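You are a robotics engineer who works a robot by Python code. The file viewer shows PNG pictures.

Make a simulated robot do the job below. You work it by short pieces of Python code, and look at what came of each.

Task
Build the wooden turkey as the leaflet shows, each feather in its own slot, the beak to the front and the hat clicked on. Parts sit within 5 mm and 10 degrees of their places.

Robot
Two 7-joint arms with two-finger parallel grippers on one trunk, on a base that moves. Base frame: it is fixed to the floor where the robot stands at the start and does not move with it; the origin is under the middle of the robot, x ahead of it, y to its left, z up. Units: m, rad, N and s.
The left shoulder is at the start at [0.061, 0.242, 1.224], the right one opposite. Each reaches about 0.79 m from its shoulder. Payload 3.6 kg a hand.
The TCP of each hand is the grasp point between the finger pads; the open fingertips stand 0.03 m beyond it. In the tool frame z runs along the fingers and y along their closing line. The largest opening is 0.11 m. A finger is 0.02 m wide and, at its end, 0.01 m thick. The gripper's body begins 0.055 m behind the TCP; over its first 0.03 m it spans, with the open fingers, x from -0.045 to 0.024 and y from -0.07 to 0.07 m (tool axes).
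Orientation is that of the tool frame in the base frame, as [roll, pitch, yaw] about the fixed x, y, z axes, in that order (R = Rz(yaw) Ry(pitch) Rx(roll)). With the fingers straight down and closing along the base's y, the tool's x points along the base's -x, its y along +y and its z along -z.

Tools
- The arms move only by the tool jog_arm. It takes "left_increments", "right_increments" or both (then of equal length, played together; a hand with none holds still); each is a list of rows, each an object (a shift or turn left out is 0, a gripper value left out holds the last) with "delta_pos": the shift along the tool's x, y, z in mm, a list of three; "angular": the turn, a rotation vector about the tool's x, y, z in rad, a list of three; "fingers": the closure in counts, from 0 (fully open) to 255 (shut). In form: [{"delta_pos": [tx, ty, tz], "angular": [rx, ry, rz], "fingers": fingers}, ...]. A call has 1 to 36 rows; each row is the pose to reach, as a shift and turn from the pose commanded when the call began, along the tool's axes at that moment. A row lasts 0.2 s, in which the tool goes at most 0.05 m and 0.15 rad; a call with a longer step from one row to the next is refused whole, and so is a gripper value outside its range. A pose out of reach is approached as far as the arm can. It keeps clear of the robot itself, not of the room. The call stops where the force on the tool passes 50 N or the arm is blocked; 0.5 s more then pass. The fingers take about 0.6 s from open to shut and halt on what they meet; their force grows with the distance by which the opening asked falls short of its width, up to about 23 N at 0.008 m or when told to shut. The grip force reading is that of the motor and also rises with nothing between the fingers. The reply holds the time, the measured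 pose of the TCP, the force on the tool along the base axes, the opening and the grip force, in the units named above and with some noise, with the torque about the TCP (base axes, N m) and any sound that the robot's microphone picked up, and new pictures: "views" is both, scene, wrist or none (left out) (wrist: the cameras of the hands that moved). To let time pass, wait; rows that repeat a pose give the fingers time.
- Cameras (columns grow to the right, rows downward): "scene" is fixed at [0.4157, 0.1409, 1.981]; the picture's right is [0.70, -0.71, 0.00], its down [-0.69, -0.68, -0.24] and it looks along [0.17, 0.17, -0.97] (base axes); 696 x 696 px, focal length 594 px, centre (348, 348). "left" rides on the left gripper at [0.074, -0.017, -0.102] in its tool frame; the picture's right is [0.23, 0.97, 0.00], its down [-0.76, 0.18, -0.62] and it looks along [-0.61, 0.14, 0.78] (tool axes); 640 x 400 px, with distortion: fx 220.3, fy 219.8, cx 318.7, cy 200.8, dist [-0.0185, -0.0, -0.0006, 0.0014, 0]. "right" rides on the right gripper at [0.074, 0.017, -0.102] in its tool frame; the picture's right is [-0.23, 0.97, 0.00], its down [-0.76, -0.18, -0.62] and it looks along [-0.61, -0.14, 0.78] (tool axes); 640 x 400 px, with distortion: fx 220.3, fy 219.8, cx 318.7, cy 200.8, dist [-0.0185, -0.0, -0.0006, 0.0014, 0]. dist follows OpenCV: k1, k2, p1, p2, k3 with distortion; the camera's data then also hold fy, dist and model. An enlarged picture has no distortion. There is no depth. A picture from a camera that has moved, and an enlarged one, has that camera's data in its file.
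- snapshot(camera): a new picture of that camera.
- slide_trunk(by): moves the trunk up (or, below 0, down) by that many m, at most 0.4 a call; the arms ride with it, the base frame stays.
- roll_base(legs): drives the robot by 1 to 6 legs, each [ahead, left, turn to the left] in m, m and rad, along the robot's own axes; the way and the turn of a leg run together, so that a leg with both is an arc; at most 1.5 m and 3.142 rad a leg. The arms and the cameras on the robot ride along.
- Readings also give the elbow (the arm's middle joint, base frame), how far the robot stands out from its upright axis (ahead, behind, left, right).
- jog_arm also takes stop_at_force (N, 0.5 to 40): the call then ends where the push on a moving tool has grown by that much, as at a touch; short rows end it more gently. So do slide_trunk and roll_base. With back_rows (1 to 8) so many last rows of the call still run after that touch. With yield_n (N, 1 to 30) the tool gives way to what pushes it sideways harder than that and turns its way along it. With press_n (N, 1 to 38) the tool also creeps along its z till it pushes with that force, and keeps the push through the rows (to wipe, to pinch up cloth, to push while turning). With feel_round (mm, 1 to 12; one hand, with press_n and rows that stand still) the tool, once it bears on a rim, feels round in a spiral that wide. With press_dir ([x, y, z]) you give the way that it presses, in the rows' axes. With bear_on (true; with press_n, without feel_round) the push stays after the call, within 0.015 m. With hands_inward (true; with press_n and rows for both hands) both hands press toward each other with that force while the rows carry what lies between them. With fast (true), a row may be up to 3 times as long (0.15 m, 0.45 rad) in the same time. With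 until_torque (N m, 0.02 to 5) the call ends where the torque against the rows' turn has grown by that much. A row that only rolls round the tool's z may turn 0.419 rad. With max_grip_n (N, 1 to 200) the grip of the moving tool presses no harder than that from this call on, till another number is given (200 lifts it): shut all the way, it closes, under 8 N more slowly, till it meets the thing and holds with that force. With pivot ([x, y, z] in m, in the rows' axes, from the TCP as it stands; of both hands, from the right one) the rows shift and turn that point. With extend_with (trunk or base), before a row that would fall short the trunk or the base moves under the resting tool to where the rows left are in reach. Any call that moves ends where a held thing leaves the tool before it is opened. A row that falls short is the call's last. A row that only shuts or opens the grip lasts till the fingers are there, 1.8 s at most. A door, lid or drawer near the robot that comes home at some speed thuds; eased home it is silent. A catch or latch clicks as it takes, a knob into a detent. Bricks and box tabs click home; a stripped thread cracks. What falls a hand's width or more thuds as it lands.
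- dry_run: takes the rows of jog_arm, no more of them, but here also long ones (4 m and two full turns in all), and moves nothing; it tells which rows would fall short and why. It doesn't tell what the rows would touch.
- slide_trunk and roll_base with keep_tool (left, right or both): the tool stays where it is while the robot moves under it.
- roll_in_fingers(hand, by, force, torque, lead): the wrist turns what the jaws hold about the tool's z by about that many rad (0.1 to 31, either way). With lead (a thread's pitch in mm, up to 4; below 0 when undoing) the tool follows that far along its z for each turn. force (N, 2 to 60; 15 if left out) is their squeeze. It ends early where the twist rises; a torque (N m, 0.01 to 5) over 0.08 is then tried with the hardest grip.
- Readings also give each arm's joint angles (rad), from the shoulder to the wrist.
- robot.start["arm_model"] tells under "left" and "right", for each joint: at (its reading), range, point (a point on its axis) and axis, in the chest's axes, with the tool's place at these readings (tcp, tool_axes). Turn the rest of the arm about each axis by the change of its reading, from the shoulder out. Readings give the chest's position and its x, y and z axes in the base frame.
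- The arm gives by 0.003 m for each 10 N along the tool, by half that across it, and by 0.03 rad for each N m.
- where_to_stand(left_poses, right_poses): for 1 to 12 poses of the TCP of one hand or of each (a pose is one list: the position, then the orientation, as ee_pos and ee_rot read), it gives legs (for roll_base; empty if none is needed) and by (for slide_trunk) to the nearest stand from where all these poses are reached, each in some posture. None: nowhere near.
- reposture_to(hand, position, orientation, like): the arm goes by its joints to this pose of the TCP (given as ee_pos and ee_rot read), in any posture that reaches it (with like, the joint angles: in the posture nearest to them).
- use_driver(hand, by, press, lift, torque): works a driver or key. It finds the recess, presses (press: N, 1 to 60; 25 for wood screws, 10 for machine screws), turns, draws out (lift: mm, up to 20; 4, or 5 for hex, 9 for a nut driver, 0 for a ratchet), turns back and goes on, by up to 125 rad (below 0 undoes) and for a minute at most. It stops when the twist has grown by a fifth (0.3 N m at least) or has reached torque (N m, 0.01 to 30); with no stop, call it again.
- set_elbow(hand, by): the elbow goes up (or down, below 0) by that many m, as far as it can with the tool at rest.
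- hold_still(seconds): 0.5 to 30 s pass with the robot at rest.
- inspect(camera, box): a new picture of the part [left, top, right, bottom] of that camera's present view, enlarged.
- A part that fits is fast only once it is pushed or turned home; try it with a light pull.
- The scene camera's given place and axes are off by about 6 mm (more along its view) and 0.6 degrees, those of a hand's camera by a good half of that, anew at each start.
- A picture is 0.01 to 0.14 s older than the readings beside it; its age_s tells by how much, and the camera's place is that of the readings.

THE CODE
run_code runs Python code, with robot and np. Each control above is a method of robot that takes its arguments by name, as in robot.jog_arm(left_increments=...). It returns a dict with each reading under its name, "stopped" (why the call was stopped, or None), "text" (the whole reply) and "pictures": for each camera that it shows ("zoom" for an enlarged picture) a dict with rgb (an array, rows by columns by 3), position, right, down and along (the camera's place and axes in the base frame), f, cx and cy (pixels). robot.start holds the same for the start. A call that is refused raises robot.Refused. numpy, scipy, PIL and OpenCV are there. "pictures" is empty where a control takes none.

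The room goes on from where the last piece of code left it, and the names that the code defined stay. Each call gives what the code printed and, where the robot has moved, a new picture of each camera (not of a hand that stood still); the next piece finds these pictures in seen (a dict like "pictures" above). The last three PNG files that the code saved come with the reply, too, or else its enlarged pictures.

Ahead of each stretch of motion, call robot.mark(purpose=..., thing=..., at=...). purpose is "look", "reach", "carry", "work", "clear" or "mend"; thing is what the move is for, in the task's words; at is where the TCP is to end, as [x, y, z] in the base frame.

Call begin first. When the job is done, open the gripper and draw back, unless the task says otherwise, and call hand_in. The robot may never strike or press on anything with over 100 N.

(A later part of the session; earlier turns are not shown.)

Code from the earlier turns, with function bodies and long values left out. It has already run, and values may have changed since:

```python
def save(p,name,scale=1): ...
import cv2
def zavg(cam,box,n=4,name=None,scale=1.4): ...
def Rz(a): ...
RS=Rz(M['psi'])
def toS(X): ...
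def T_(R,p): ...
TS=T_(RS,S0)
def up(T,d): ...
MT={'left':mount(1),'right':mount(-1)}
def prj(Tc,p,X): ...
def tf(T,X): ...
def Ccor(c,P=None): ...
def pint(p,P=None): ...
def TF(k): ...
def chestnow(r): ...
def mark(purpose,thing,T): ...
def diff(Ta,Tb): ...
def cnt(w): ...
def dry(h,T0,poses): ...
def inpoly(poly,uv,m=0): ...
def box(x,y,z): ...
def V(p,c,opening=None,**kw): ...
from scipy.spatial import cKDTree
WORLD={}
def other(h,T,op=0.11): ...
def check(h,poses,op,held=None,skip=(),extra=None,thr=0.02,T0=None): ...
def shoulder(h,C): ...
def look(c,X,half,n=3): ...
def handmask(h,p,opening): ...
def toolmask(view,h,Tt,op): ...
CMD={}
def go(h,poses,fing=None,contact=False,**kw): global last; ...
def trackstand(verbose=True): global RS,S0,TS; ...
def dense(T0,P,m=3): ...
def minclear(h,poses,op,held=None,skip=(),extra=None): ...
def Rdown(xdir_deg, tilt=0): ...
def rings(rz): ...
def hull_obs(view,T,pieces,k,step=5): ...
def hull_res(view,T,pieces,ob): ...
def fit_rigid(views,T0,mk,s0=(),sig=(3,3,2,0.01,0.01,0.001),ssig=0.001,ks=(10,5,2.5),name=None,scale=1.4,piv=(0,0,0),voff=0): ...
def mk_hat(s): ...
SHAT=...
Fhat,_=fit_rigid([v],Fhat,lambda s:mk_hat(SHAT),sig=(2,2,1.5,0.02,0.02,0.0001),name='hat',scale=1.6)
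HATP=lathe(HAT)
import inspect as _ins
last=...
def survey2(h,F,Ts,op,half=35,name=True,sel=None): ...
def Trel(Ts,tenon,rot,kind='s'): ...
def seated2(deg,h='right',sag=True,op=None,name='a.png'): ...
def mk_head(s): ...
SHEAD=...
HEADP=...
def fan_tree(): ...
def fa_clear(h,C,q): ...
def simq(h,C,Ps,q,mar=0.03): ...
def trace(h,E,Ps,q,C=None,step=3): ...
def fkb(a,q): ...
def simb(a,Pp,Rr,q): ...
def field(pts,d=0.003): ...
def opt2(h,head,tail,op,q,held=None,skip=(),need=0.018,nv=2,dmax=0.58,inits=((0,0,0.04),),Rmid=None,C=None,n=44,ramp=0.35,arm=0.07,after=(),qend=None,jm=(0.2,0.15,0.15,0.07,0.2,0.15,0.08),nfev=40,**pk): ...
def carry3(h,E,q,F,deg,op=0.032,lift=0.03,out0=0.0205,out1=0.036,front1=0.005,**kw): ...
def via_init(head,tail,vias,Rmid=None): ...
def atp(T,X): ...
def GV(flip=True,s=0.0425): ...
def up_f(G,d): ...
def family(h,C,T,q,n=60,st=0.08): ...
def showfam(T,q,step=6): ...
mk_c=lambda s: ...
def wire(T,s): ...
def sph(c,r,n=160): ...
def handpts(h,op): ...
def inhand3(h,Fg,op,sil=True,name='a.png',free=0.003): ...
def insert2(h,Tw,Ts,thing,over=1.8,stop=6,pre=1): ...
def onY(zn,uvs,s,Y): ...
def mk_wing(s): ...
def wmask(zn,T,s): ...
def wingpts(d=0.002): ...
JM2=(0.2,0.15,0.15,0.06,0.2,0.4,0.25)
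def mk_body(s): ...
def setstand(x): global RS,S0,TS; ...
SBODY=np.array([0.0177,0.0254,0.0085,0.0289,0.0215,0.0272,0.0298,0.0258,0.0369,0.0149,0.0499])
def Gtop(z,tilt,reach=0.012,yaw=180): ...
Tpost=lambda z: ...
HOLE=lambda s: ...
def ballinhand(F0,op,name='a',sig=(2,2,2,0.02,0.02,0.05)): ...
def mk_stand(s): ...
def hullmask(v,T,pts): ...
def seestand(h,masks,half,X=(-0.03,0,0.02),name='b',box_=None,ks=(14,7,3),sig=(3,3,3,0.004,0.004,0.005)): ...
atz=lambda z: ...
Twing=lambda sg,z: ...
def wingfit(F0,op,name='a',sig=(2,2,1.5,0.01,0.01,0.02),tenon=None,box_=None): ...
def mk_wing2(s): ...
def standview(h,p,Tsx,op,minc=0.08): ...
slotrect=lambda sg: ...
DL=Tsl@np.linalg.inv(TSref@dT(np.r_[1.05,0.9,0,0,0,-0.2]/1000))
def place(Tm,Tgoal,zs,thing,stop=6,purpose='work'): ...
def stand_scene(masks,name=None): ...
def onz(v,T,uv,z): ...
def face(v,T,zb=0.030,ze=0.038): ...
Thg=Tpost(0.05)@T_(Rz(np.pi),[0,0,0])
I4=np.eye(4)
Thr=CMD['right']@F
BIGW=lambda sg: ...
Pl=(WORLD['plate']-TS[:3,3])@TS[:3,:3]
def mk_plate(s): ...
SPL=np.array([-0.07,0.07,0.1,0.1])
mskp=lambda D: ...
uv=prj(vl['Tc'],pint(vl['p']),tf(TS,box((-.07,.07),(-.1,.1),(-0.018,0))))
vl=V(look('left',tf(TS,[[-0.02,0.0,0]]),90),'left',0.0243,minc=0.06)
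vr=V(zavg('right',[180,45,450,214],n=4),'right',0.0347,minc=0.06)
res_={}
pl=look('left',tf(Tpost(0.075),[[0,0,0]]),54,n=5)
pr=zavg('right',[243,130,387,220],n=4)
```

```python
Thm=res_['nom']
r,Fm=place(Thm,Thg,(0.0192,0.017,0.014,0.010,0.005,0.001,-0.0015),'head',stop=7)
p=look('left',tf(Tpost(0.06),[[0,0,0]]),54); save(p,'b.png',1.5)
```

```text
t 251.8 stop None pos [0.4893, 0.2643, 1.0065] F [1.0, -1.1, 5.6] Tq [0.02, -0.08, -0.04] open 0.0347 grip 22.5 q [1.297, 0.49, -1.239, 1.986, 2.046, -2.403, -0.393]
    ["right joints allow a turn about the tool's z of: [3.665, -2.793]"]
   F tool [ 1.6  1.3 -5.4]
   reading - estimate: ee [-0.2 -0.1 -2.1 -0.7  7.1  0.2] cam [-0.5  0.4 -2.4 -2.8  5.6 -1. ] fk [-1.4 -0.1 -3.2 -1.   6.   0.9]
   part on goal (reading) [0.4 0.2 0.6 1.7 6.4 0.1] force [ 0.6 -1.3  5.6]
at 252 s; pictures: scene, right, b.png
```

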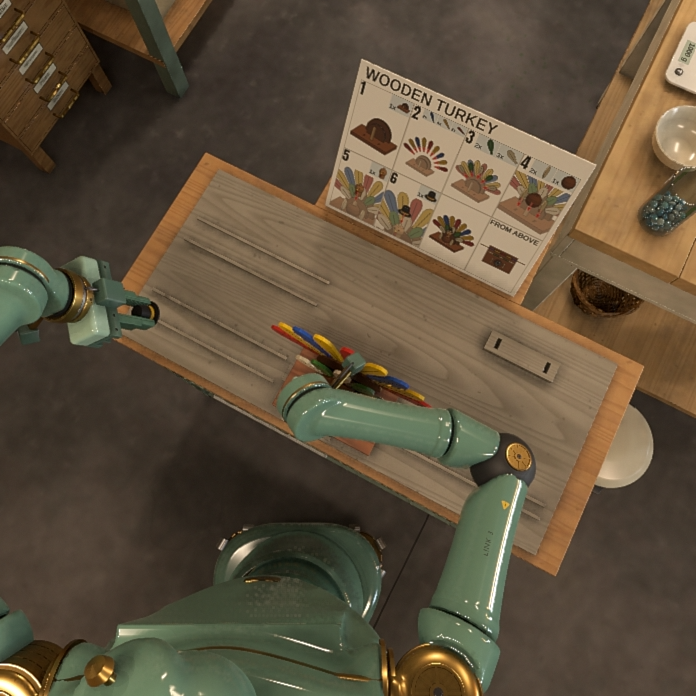

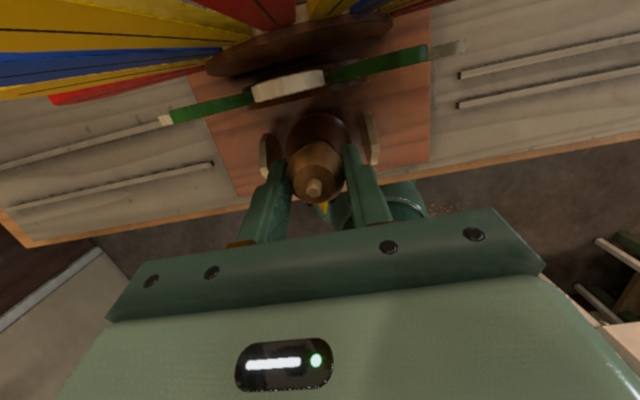

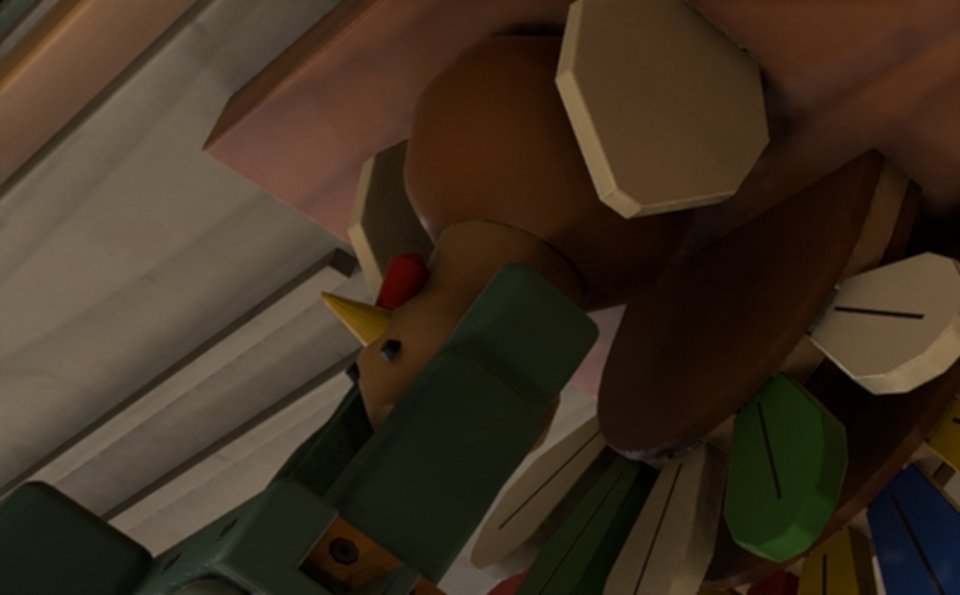

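```python
pl=look('left',tf(Tpost(0.06),[[0,0,0]]),54,n=4); v2=standview('left',pl,DL@TS,0.0243,minc=0.05)
toolmask(v2,'right',Thg@np.linalg.inv(Fm),0.0347); v2['masks']+=[hullmask(v2,Thg,box((0.0135,0.031),(-.005,.005),(0.009,0.036))),hullmask(v2,Thg,box((0.014,0.019),(-.011,-.004),(0.035,0.042)))]
Tchk,_=fit_rigid([v2],Thg,lambda s:mk_head(SHEAD),(),sig=(0.5,0.3,3,0.003,0.003,0.0001),ks=(10,5,3),name='h',scale=1.5); print('head',diff(Thg,Tchk))
WORLD['inhead']=tf(Thg,HEADP)
Fhi=np.linalg.inv(Fhat); print('Fhat',Fhat.round(4))
def hat_tool(az,z=0.096):
    R=Tpost(z).copy(); T0_=R@Fhi; a0=np.arctan2(*(RS.T@T0_[:3,0])[1::-1]); return R@T_(Rz(np.radians(az)-a0),[0,0,0])@Fhi
ql=np.array(last['left_joint angles']) if 'left_joint angles' in last else np.array([1.775,0.716,-1.374,1.485,2.372,-1.747,0.028])
C=chestnow(last); print('left shoulder',toS(shoulder('left',C)).round(3))
for az in (90,120,135,150,165,180):
    T=hat_tool(az); print(az,end=' '); check('left',[T,up(T,-0.004)],0.04,skip=('inhead','post'),thr=0.04)
```

```text
fit d [ 0.03  0.   -1.06  0.32 -0.24 -0.  ] sd [0.21 0.29 0.32 3.07 3.04 0.1 ] shape [] voff [] n [27] mad [0.93]
head [ 0.   0.  -1.1  0.3 -0.2 -0. ]
Fhat [[ 0.9397  0.342  -0.0003 -0.0008]
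 [ 0.342  -0.9396 -0.0121  0.0004]
 [-0.0044  0.0113 -0.9999  0.0325]
 [ 0.      0.      0.      1.    ]]
left shoulder [-0.529  0.135  0.317]
90 clear(2 rows) 0:fing-inf0 13,body-in0 18 | 1:fing-inf0 12,body-in0 18
120 clear(2 rows) 0:fing-inf0 15,body-in0 16 | 1:fing-inf0 13,body-in0 16
135 clear(2 rows) 0:fing-inf0 19,body-in0 14 | 1:fing-inf0 19,body-in0 14
150 clear(2 rows) 0:fing-inf0 25,body-in0 17 | 1:fing-inf30 24,body-in0 16
165 clear(2 rows) 0:fing-inf30 30,body-in0 26 | 1:fing-inf30 30,body-in0 24
180 clear(2 rows) 0:fing-inf30 37,body-in0 30 | 1:fing-inf30 37,body-in0 29
at 252 s; pictures: h0.png
```

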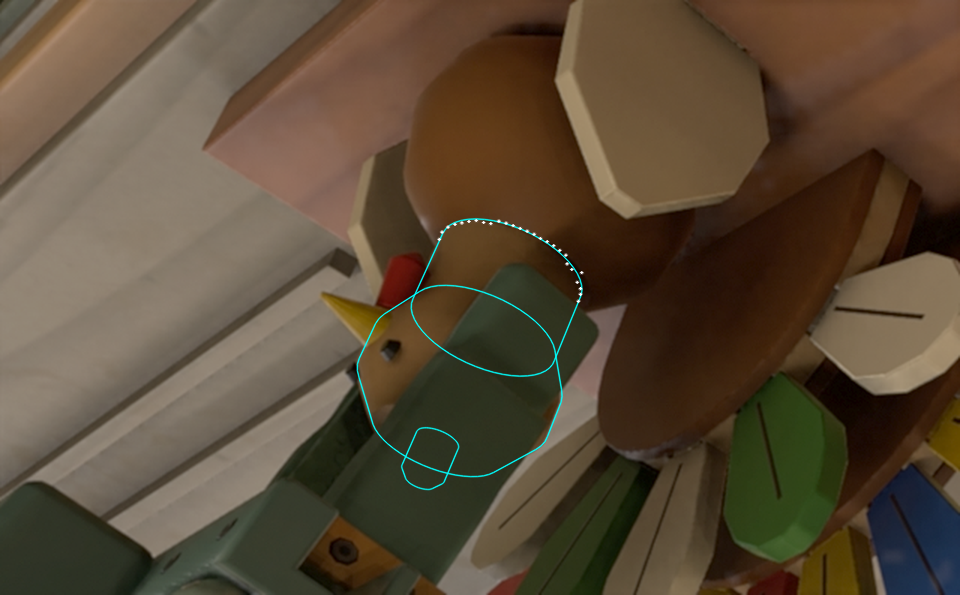

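```python
E=CMD['right']; q=np.array(last['right_joint angles']); TL=hat_tool(180); shr=shoulder('right',C)
LH=np.concatenate([tf(up(TL,z),np.concatenate(list(handpts('left',0.04).values()))) for z in (0,0.05,0.1)]); LH=np.r_[LH,tf(TS,np.c_[np.full(10,-0.03),np.zeros(10),np.linspace(0.2,0.42,10)])]
lt=cKDTree(LH); wt=cKDTree(np.concatenate(list(WORLD.values()))); Hr=np.concatenate(list(handpts('right',0.11).values()))[::3]
pn=seen['right']; hm=handmask('right',pn,0.11); Xh=tf(Tpost(0),[[0,0,0.06],[0,0,0.13],[-0.022,0,0.11],[0.022,0,0.11],[-0.03,0,0.08]]); out=[]
for az in (-30,-45,-60,-75,-90):
  for tilt in (10,20,30,40):
    for X in (-0.1,-0.07,-0.04,-0.01):
      for Y in (-0.16,-0.19,-0.22):
        for Z_ in (0.14,0.17,0.2):
            T=T_(Rdown(az,tilt),tf(TS,[[X,Y,Z_]])[0]); w=T[:3,3]-0.19*T[:3,2]; dw=np.linalg.norm(w-shr)
            if dw<0.275: continue
            Tc=T@MT['right']@Ccor('right'); uv=prj(Tc,pint(pn),Xh)
            if (uv[:,0]<60).any() or (uv[:,0]>580).any() or (uv[:,1]<30).any() or any(inpoly(m,uv,8).any() for m in hm): continue
            P_=tf(T,Hr); cl=lt.query(P_)[0].min(); cw=wt.query(P_)[0].min()
            if cl<0.07 or cw<0.04: continue
            c=toS(Tc[:3,3])-[-0.03,0,0.105]
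            if toS(Tc[:3,3])[0]>0.0: continue
            ang=np.linalg.norm(cv2.Rodrigues(E[:3,:3].T@T[:3,:3])[0]); el=np.degrees(np.arctan2(c[2],np.hypot(c[0],c[1])))
            out.append((ang/0.14*0.5+np.linalg.norm(T[:3,3]-E[:3,3])/0.045+el/8+np.linalg.norm(c)/0.08,az,tilt,X,Y,Z_,dw,cl,cw,el,np.degrees(np.arctan2(c[1],c[0])),np.linalg.norm(c),uv[1]))
out.sort(key=lambda o:o[0]); print(len(out))
for o in out[:12]: print('%.1f az %d tilt %d (%.2f %.2f %.2f) dw %.3f left %.3f world %.3f el %.0f camaz %.0f dist %.3f'%o[:12],o[12].round(0))
```

```text
39
13.5 az -30 tilt 30 (-0.10 -0.19 0.14) dw 0.291 left 0.078 world 0.087 el 19 camaz -86 dist 0.276 [ 95. 237.]
14.3 az -30 tilt 30 (-0.10 -0.22 0.14) dw 0.287 left 0.106 world 0.107 el 17 camaz -86 dist 0.305 [ 90. 245.]
14.5 az -30 tilt 40 (-0.10 -0.19 0.17) dw 0.312 left 0.072 world 0.097 el 20 camaz -85 dist 0.284 [ 96. 196.]
14.5 az -30 tilt 30 (-0.10 -0.19 0.17) dw 0.291 left 0.072 world 0.105 el 24 camaz -86 dist 0.287 [104. 204.]
15.1 az -45 tilt 40 (-0.10 -0.19 0.17) dw 0.290 left 0.077 world 0.100 el 19 camaz -90 dist 0.303 [161. 203.]
15.2 az -30 tilt 30 (-0.10 -0.22 0.17) dw 0.287 left 0.101 world 0.119 el 22 camaz -86 dist 0.315 [ 98. 214.]
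15.6 az -30 tilt 40 (-0.10 -0.19 0.20) dw 0.313 left 0.072 world 0.116 el 26 camaz -85 dist 0.296 [ 99. 164.]
15.6 az -30 tilt 30 (-0.10 -0.19 0.20) dw 0.295 left 0.072 world 0.117 el 30 camaz -86 dist 0.301 [112. 175.]
15.7 az -30 tilt 20 (-0.10 -0.19 0.20) dw 0.276 left 0.071 world 0.118 el 33 camaz -88 dist 0.306 [122. 187.]
15.8 az -45 tilt 40 (-0.10 -0.22 0.17) dw 0.290 left 0.106 world 0.113 el 17 camaz -90 dist 0.332 [161. 209.]
16.2 az -45 tilt 40 (-0.10 -0.19 0.20) dw 0.291 left 0.073 world 0.111 el 24 camaz -90 dist 0.314 [161. 177.]
16.2 az -30 tilt 30 (-0.10 -0.22 0.20) dw 0.290 left 0.101 world 0.129 el 27 camaz -86 dist 0.327 [106. 187.]
at 252 s; pictures: none, as the robot has not moved
```

```python
Tob=T_(Rdown(-35,32),tf(TS,[[-0.10,-0.20,0.17]])[0])
Q=opt2('right',[up(E,0.003),up(E,0.025),up(E,0.05)],[Tob],0.056,q,skip=(),need=0.025,nv=2,n=80,arm=0.088,jm=JM2,ramp=0.3,inits=([(0,0,0.02),(0,0,0.02)],))
Q=[E,up(E,0.003)]+Q
qe=trace('right',E,Q,q,step=2); mc=(minclear('right',dense(E,Q,3),0.056)*1000).round(0); print(mc)
ok=dry('right',E,Q); check('right',Q[:6],0.056,thr=0.02)
```

```text
opt 35.2 rows 8.4 L 0.261 turn 0.95 wrist 0.288..0.379 short 0.0055 arm 0.130 margins [1.53 0.89 1.32 0.17 0.22 0.45 2.41] qend [ 1.02  1.42 -0.81  2.34  2.64 -1.78 -0.59]
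rows 13 err 0.0000 margin [1.53 0.89 1.32 0.17 0.22 0.45 2.42] arm axis to fan 0.129 max step 0.14
   [-0.033  0.     0.094] [ 1.28  0.49 -1.23  1.98  2.04 -2.4  -0.41] elbow [-0.01 -0.28  0.21] fan 0.129
   [-0.033  0.     0.111] [ 1.34  0.49 -1.24  1.98  2.1  -2.41 -0.38] elbow [-0.   -0.27  0.23] fan 0.138
   [-0.044 -0.021  0.156] [ 1.44  0.59 -1.19  2.05  2.29 -2.35 -0.32] elbow [ 0.01 -0.3   0.26] fan 0.180
   [-0.06  -0.069  0.168] [ 1.37  0.78 -1.06  2.17  2.41 -2.21 -0.31] elbow [-0.   -0.36  0.26] fan 0.203
   [-0.075 -0.132  0.165] [ 1.22  1.05 -0.93  2.26  2.51 -2.05 -0.38] elbow [-0.04 -0.44  0.25] fan 0.218
   [-0.093 -0.182  0.168] [ 1.07  1.31 -0.82  2.33  2.6  -1.87 -0.51] elbow [-0.08 -0.51  0.27] fan 0.240
   [-0.1  -0.2   0.17] [ 1.01  1.42 -0.8   2.34  2.64 -1.79 -0.59] elbow [-0.1  -0.53  0.29] fan 0.251
[10. 10. 10. 10. 10. 10. 10. 10. 10. 12. 16. 21. 20. 21. 24. 27. 30. 30. 30. 30. 30. 30. 30. 30. 30. 30. 30. 30. 30. 30. 30. 30. 30. 30. 30. 30. 30. 30. 30.]
dry 13 every row is in reach
clear(6 rows) 0:fing-inhead 10 | 1:fing-inhead 10 | 2:fing-inhead 10
at 252 s; pictures: scene
```

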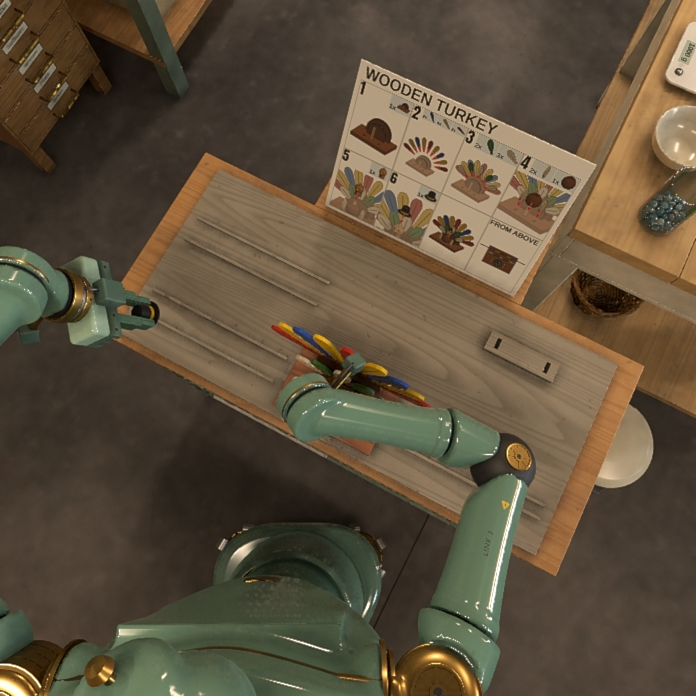

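```python
mark('clear','head',Q[-1]); r=go('right',Q,{0:cnt(0.056),7:0})
p=look('left',tf(Tpost(0.07),[[0,0,0]]),54); save(p,'b.png',1.5)
p=look('right',tf(Tpost(0.08),[[0,0,0]]),60); save(p,'a.png',1.5)
p=look('scene',tf(Tpost(0.05),[[0,0,0]]),40); save(p,'c.png',1.2)
```

```text
t 255.9 stop None pos [0.4852, 0.0516, 1.0829] F [0.7, -0.6, 0.1] Tq [0.02, 0.0, -0.02] open 0.11 grip 0.1 q [1.047, 1.421, -0.829, 2.347, 2.648, -1.785, -0.581]
    ["right joints allow a turn about the tool's z of: [3.665, -2.967]"]
   F tool [ 0.7  0.4 -0.5]
   reading - estimate: ee [-0.6  1.3 -1.4 -1.8  2.1  2.1] cam [ 0.8  0.1 -0.  -4.2  1.7  0.7] fk [-1.6  0.8 -0.5 -2.4  1.1  0.8]
at 256 s; pictures: scene, right, b.png, a.png, c.png
```

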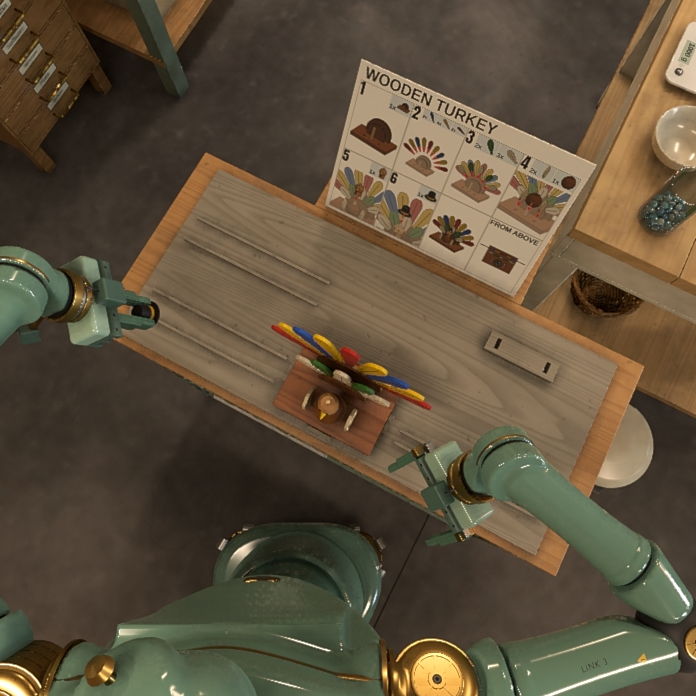

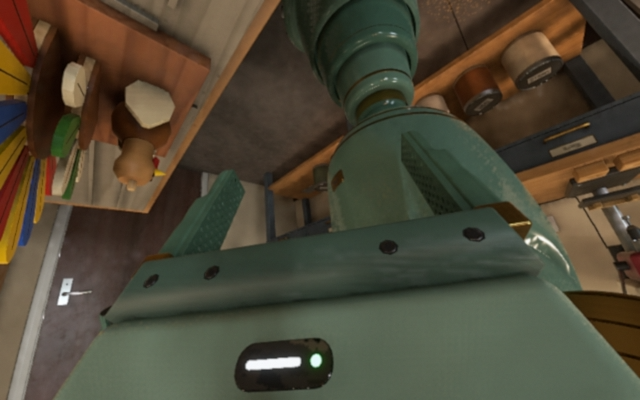

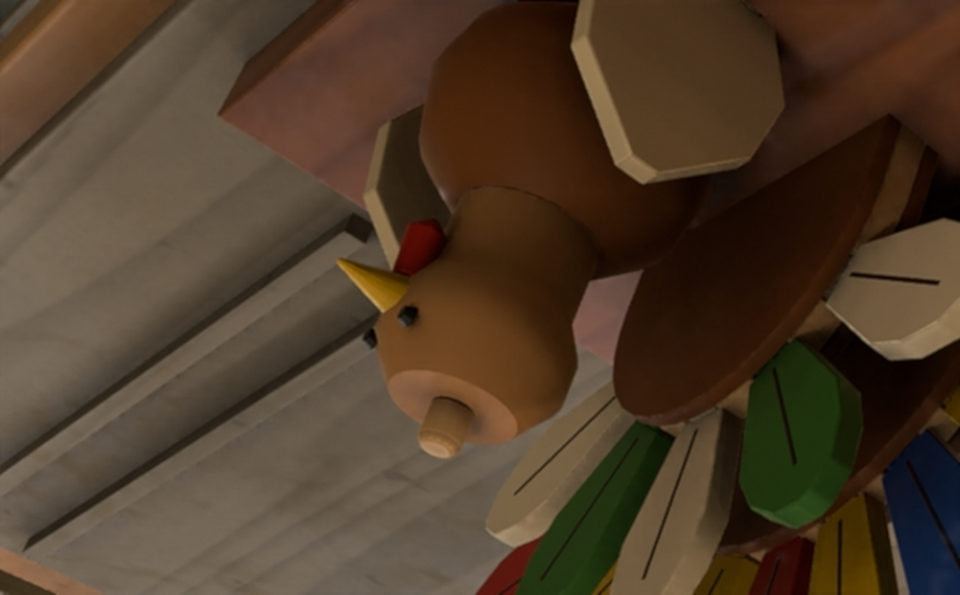

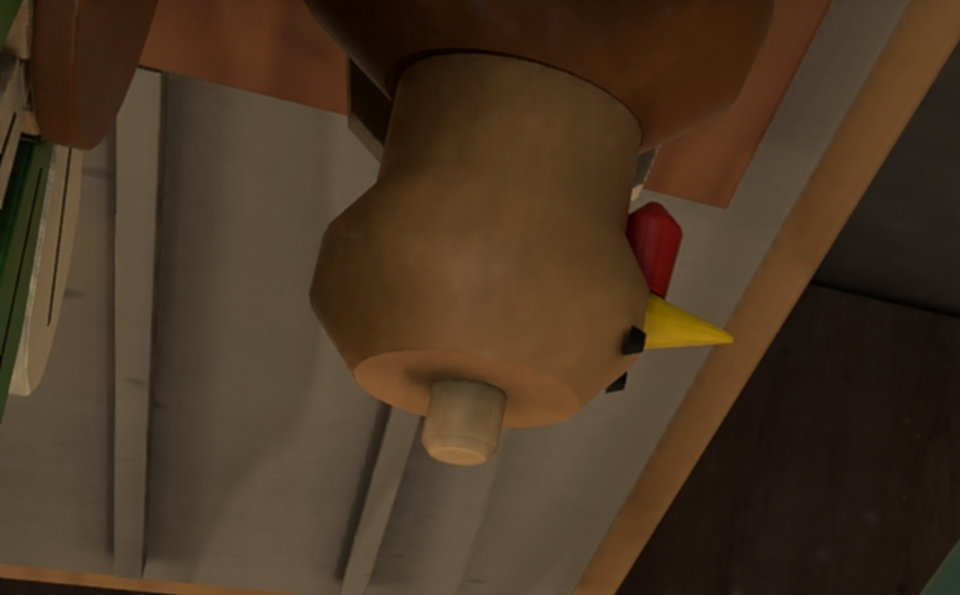

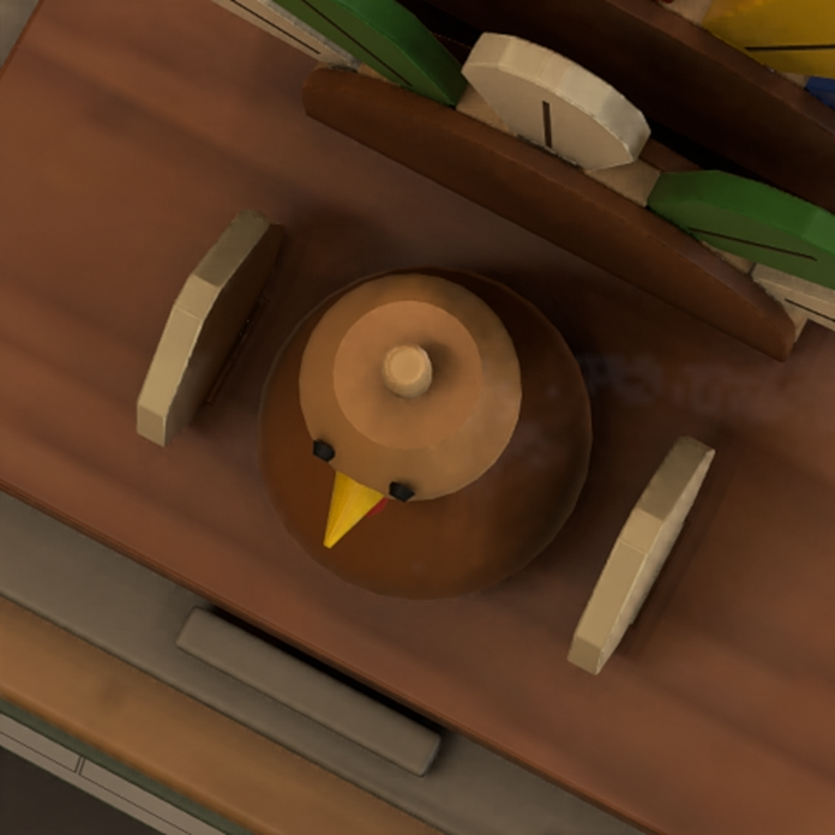

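```python
def facemask(v,T):
    v['masks']=v.get('masks',[])+[hullmask(v,T,box((0.0135,0.031),(-.005,.005),(0.009,0.037))),hullmask(v,T,box((0.014,0.019),(-.011,-.004),(0.035,0.042))),hullmask(v,T,box((0.014,0.019),(.004,.011),(0.035,0.042)))]; return v
def camv(h,p,op,minc=0.05):
    v=V(p,h,op,minc=minc); v['Tc']=CMD[h]@MT[h]@Ccor(h); return v
vl=facemask(camv('left',look('left',tf(Tpost(0.08),[[0,0,0]]),54,n=4),0.0243),DL@Thg)
ThL,_=fit_rigid([vl],DL@Thg,lambda s:mk_head(SHEAD),(),sig=(1,1,1,0.01,0.01,0.0001),ks=(10,5,3),name='l',scale=1.4,piv=(0,0,0.05))
vr=facemask(camv('right',look('right',tf(Tpost(0.08),[[0,0,0]]),60,n=4),0.11),Thg)
ThR,_=fit_rigid([vr],Thg,lambda s:mk_head(SHEAD),(),sig=(2,2,2,0.01,0.01,0.0001),ks=(20,8,3),name='r',scale=1.4,piv=(0,0,0.05))
vs=facemask(V(look('scene',tf(Tpost(0.08),[[0,0,0]]),30,n=4),'scene',minc=0.05),Thg)
ThS,_=fit_rigid([vs],Thg,lambda s:mk_head(SHEAD),(),sig=(2,2,0.2,0.01,0.01,0.0001),ks=(12,6,3),piv=(0,0,0.05)); face(vs,ThS,zb=0.0315)
E=CMD['left']; print([k for k in last if 'left' in k]); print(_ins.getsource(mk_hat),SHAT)
Thatg=ThL@T_(np.eye(3),[0,0,0.046]); TL=hat_tool(180); TL[:3,3]+=Thatg[:3,3]-(TL@Fhat)[:3,3]
Tp=up(TL,0.015); held=tf(Fhat,HATP)
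Q=opt2('left',[E],[up(Tp,0.03),up(Tp,0.01),Tp],0.0243,ql,held=held,need=0.028,nv=2,n=80,arm=0.088,jm=JM2,after=[TL],ramp=0.3,inits=([(-0.01,0,0.01),(-0.02,0,0.02)],))
qe=trace('left',E,Q,ql,step=2); mc=(minclear('left',dense(E,Q,3),0.0243,held,extra=other('right',CMD['right'],0.11))*1000).round(0); print(mc); dry('left',E,Q+[TL])
```

```text
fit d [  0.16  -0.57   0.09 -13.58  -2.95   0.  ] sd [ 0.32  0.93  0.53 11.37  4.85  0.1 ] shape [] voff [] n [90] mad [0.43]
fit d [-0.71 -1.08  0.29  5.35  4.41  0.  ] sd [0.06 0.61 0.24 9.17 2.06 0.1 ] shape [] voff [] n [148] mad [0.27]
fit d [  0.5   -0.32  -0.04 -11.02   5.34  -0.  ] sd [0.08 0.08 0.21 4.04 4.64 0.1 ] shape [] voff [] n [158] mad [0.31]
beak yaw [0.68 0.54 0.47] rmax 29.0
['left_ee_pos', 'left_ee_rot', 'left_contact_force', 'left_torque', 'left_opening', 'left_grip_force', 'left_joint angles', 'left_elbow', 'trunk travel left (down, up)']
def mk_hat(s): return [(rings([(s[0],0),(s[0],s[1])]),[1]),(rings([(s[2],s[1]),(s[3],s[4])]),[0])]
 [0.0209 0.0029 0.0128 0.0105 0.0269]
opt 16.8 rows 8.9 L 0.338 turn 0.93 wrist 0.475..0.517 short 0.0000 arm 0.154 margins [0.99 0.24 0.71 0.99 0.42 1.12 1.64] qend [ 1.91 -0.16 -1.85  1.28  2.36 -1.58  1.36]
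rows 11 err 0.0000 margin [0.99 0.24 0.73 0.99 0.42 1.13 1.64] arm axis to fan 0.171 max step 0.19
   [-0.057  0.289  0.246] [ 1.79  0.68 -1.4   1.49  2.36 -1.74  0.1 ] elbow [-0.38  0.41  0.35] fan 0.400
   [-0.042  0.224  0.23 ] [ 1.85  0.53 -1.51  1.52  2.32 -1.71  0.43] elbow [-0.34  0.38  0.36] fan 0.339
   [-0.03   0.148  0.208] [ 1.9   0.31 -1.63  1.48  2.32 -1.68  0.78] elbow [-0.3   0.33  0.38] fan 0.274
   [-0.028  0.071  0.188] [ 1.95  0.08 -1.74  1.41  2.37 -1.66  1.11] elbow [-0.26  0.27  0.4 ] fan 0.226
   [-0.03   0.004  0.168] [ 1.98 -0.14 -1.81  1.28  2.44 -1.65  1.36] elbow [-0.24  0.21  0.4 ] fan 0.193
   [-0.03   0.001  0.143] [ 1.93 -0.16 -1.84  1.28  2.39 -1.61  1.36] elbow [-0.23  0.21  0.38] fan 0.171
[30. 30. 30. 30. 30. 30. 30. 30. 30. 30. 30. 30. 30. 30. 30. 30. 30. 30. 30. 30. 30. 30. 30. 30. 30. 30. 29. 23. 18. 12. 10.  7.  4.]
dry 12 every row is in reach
at 256 s; pictures: scene, l0.png, r0.png
```

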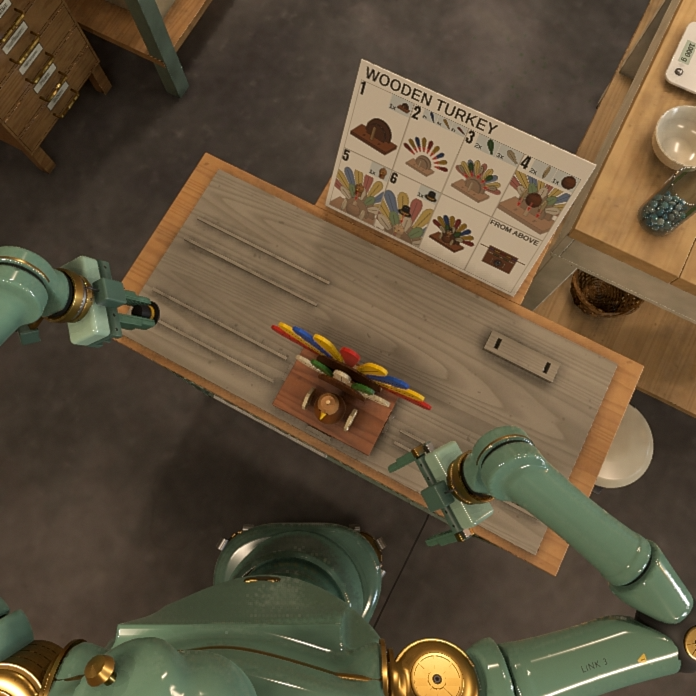

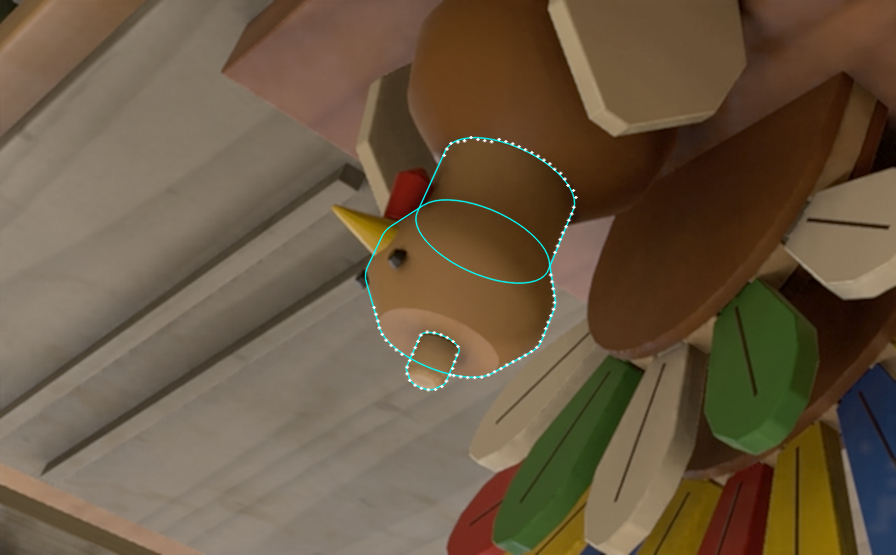

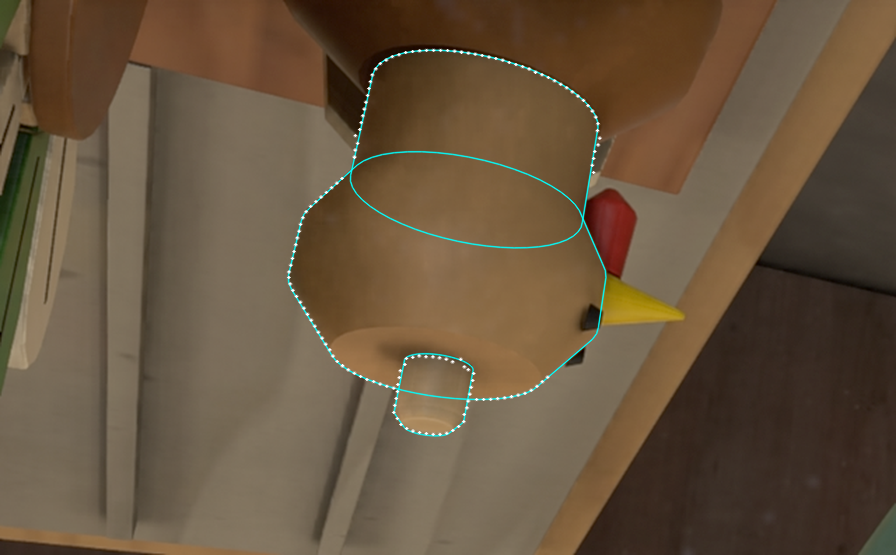

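```python
mark('carry','hat',Q[-1]); r=go('left',Q); print('pred',qe.round(2))
p=look('right',tf(Tpost(0.10),[[0,0,0]]),66); save(p,'a.png',1.5)
p=zavg('left',[230,90,410,203],n=3); save(p,'b.png',1.5)
```

```text
t 258.7 stop None pos [0.4904, 0.2655, 1.0543] F [0.1, 0.7, -0.1] Tq [0.01, -0.01, 0.0] open 0.0243 grip 22.6 q [1.929, -0.148, -1.826, 1.299, 2.379, -1.62, 1.381]
    ["left joints allow a turn about the tool's z of: [5.061, -1.92]"]
   F tool [-0.3  0.6  0.1]
   reading - estimate: ee [ 1.3  0.  -0.4 -1.8  1.1 -2. ] cam [ 0.  -0.1  0.3 -0.5 -2.9 -1.5] fk [ 1.6  0.4 -0.5 -1.6 -1.1 -2.9]
pred [ 1.93 -0.16 -1.84  1.28  2.39 -1.61  1.36]
at 259 s; pictures: scene, left, a.png, b.png
```

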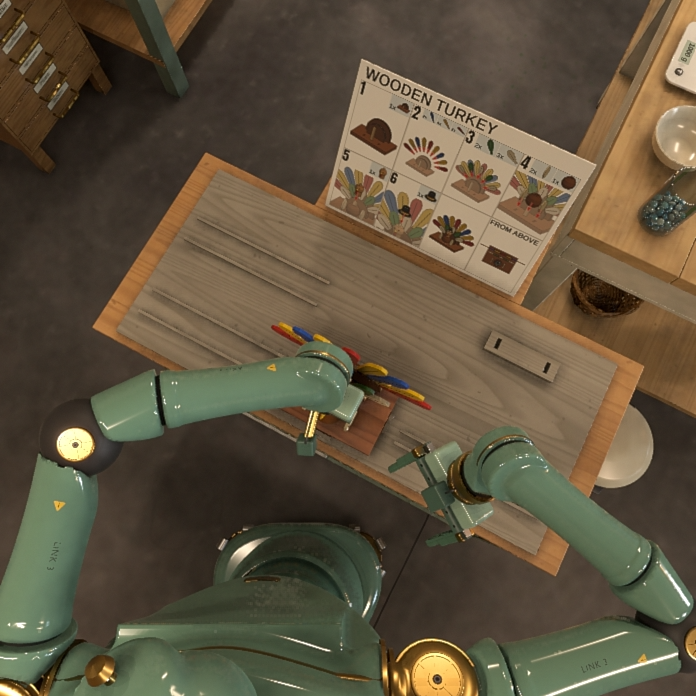

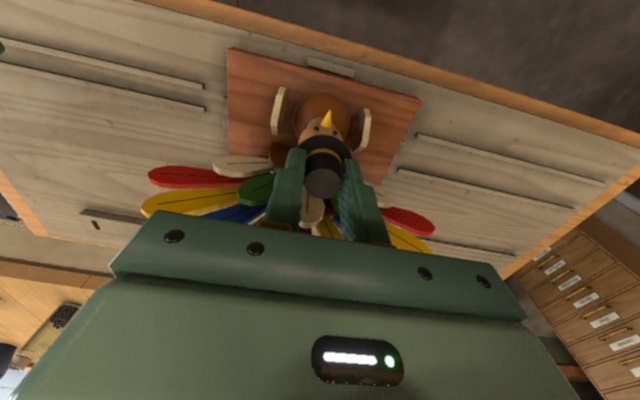

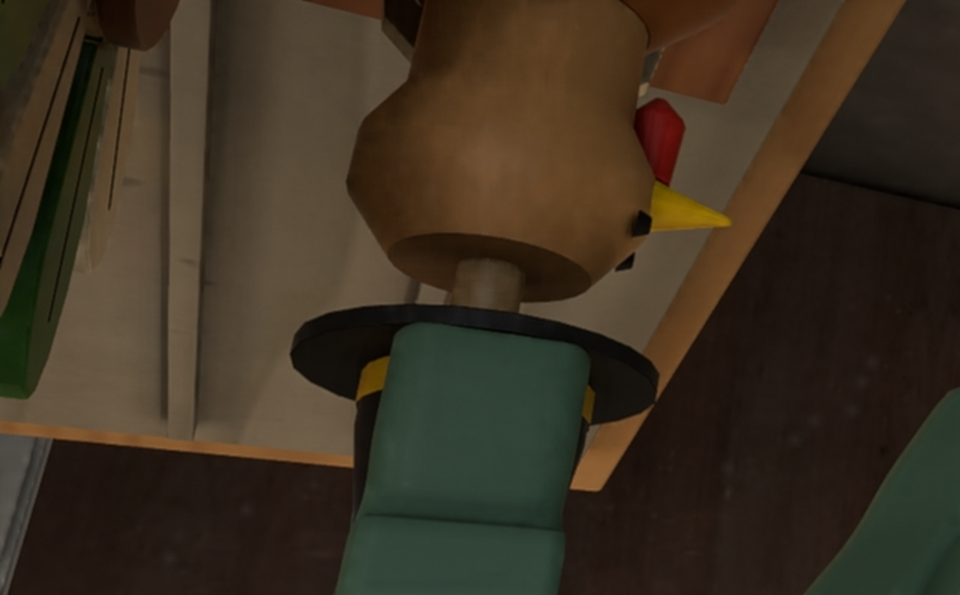

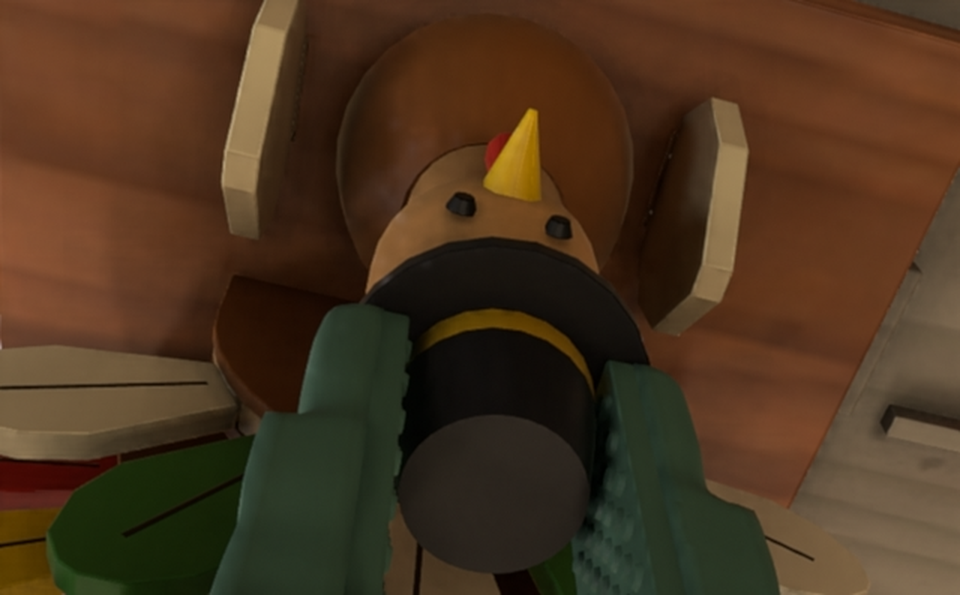

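```python
Thh=CMD['left']@Fhat
pl=zavg('left',[250,98,404,194],n=5); pr=look('right',tf(Tpost(0.095),[[0,0,0]]),70,n=5)
def headin(h,p,op,T0,sig,name=None,hatT=None):
    v=facemask(camv(h,p,op),T0); D=T0@np.linalg.inv(ThL)
    v['masks']+=[hullmask(v,D@hatT,rings([(0.022,-0.0005),(0.022,0.004),(0.012,0.028)]))]
    if h=='right': toolmask(v,'left',D@CMD['left'],0.0243)
    return fit_rigid([v],T0,lambda s:mk_head(SHEAD),(),sig=sig,ks=(12,6,3),name=name,scale=1.4,piv=(0,0,0.04))[0]
ThL2=headin('left',pl,0.0243,ThL,(1.5,1.5,1,0.004,0.004,0.0001),'l',Thh)
ThR2=headin('right',pr,0.11,ThR,(0.7,0.3,0.7,0.004,0.002,0.0001),None,Thh)
def relview(h,p,op,Tseen,Tref):
    v=camv(h,p,op,0.06); v['Tc']=Tref@np.linalg.inv(Tseen)@v['Tc']; return v
v1=relview('left',pl,0.0243,ThL2,ThL2); v2=relview('right',pr,0.11,ThR2,ThL2); toolmask(v2,'left',CMD['left'],0.0243)
Thatm,_=fit_rigid([v1,v2],Thh,lambda s:mk_hat(SHAT),(),sig=(2,2,2,0.02,0.02,0.0001),ks=(12,6,3),name='h',scale=1.4,piv=(0,0,0.01))
rel_=np.linalg.inv(ThL2@T_(np.eye(3),[0,0,0.046]))@Thatm; print('hat on seat (head axes) mm',(rel_[:3,3]*1000).round(2),'axis',(rel_[:3,2]*1000).round(1))
print('hat axis in stand',(RS.T@Thatm[:3,2]*1000).round(1),'head axis',(RS.T@ThL2[:3,2]*1000).round(1))
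```

```text
fit d [-0.44  1.06  0.08  6.37 -0.99  0.  ] sd [0.41 0.15 0.98 6.77 4.38 0.1 ] shape [] voff [] n [26] mad [0.17]
fit d [-0.09 -0.22  0.02 -0.14  0.34  0.  ] sd [0.05 0.4  0.21 3.75 1.7  0.1 ] shape [] voff [] n [102] mad [0.28]
fit d [-0.05 -0.02 -0.1  -6.4  -5.56  0.  ] sd [0.04 0.07 0.06 3.88 3.91 0.1 ] shape [] voff [] n [62, 89] mad [0.47, 0.27]
hat on seat (head axes) mm [ 1.3  -1.25 14.65] axis [   0.2    1.2 1000. ]
hat axis in stand [   3.1   -8.6 1000. ] head axis [   3.3   -7.5 1000. ]
at 259 s; pictures: l0.png, h0.png, h1.png
```

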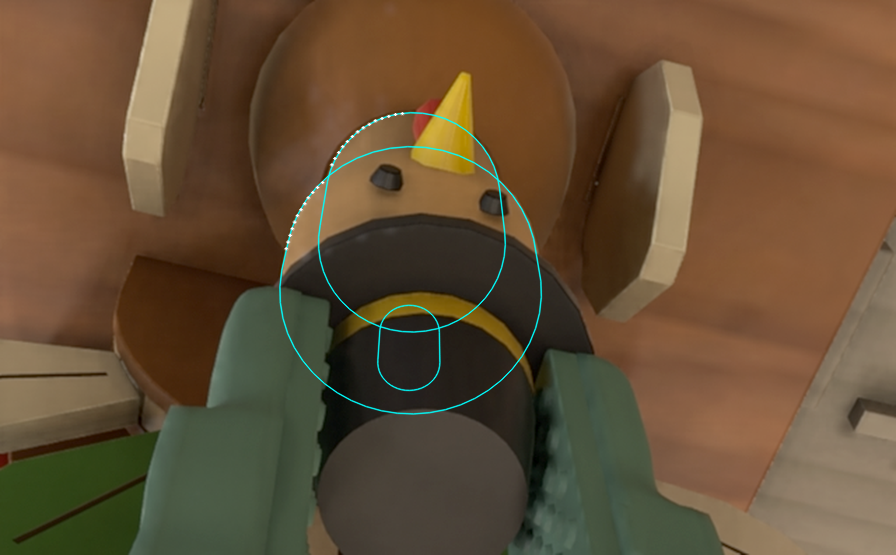

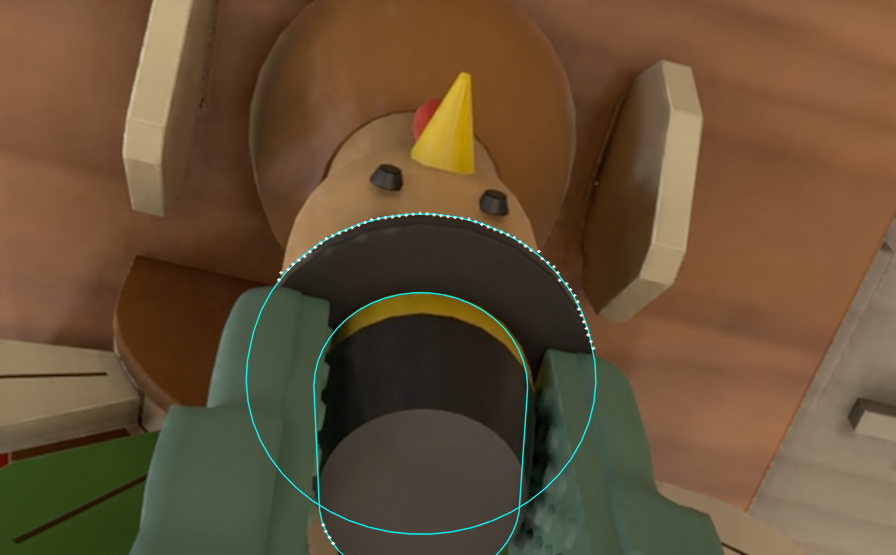

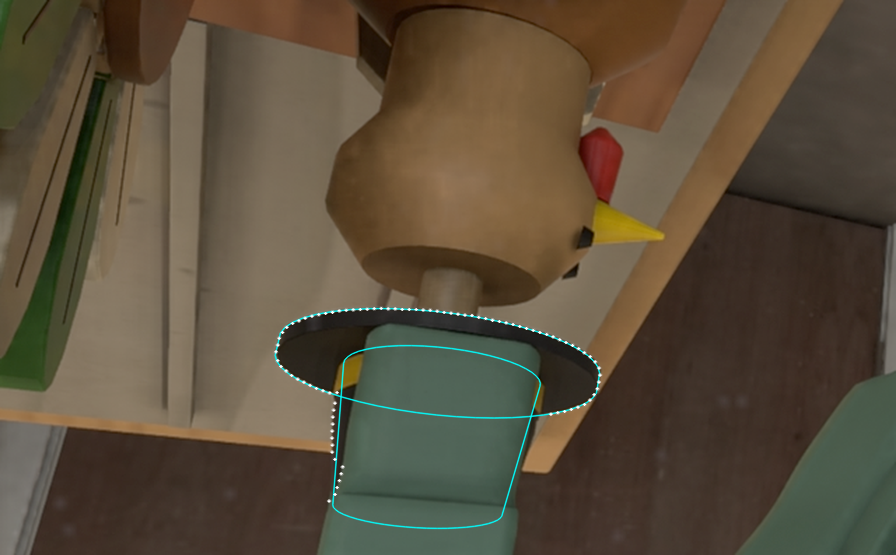

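```python
v=camv('left',pl,0.0243); T0_=ThL2
v['masks']+=[hullmask(v,T0_,np.r_[box((0.016,0.017),(-.0045,.0045),(0.027,0.036)),[[0.030,0,0.0315]]]),hullmask(v,T0_,box((0.014,0.021),(-.003,.003),(0.012,0.024))),hullmask(v,Thatm,rings([(0.0212,0),(0.0212,0.003),(0.012,0.028)]))]
ThL2,_=fit_rigid([v],ThL2,lambda s:mk_head(SHEAD),(),sig=(1.5,1.5,1,0.004,0.004,0.0001),ks=(6,3),name='l',scale=1.4,piv=(0,0,0.04)); face(v,ThL2,zb=0.0315)
v1=relview('left',pl,0.0243,ThL2,ThL2); v2=relview('right',pr,0.11,ThR2,ThL2); toolmask(v2,'left',CMD['left'],0.0243)
Thatm,sh2=fit_rigid([v1,v2],Thatm,mk_hat,SHAT,sig=(2,2,2,0.02,0.02,0.0001),ssig=0.0006,ks=(10,6,3),name='h',scale=1.4,piv=(0,0,0.01))
rel_=np.linalg.inv(ThL2@T_(np.eye(3),[0,0,0.046]))@Thatm; print('hat on seat (head axes) mm',(rel_[:3,3]*1000).round(2),'axis',(rel_[:3,2]*1000).round(1))
print('hat axis in stand',(RS.T@Thatm[:3,2]*1000).round(1),'head axis',(RS.T@ThL2[:3,2]*1000).round(1))
```

```text
fit d [ 0.22 -0.07  0.52  3.03  1.06 -0.  ] sd [0.31 0.11 1.09 4.24 3.71 0.1 ] shape [] voff [] n [46] mad [0.21]
beak yaw [0.29 0.34 0.22] rmax 29.4
fit d [ 0.25  0.2   0.66 -3.6   1.19  0.  ] sd [0.06 0.09 0.16 7.95 5.07 0.1 ] shape [20.84  2.78 14.28 10.34 26.96] voff [] n [62, 84] mad [0.46, 0.19]
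hat on seat (head axes) mm [ 1.34 -1.05 14.8 ] axis [   1.5    7.2 1000. ]
hat axis in stand [  0.8 -11.6 999.9] head axis [   2.2   -4.4 1000. ]
at 259 s; pictures: l0.png, h0.png, h1.png
```

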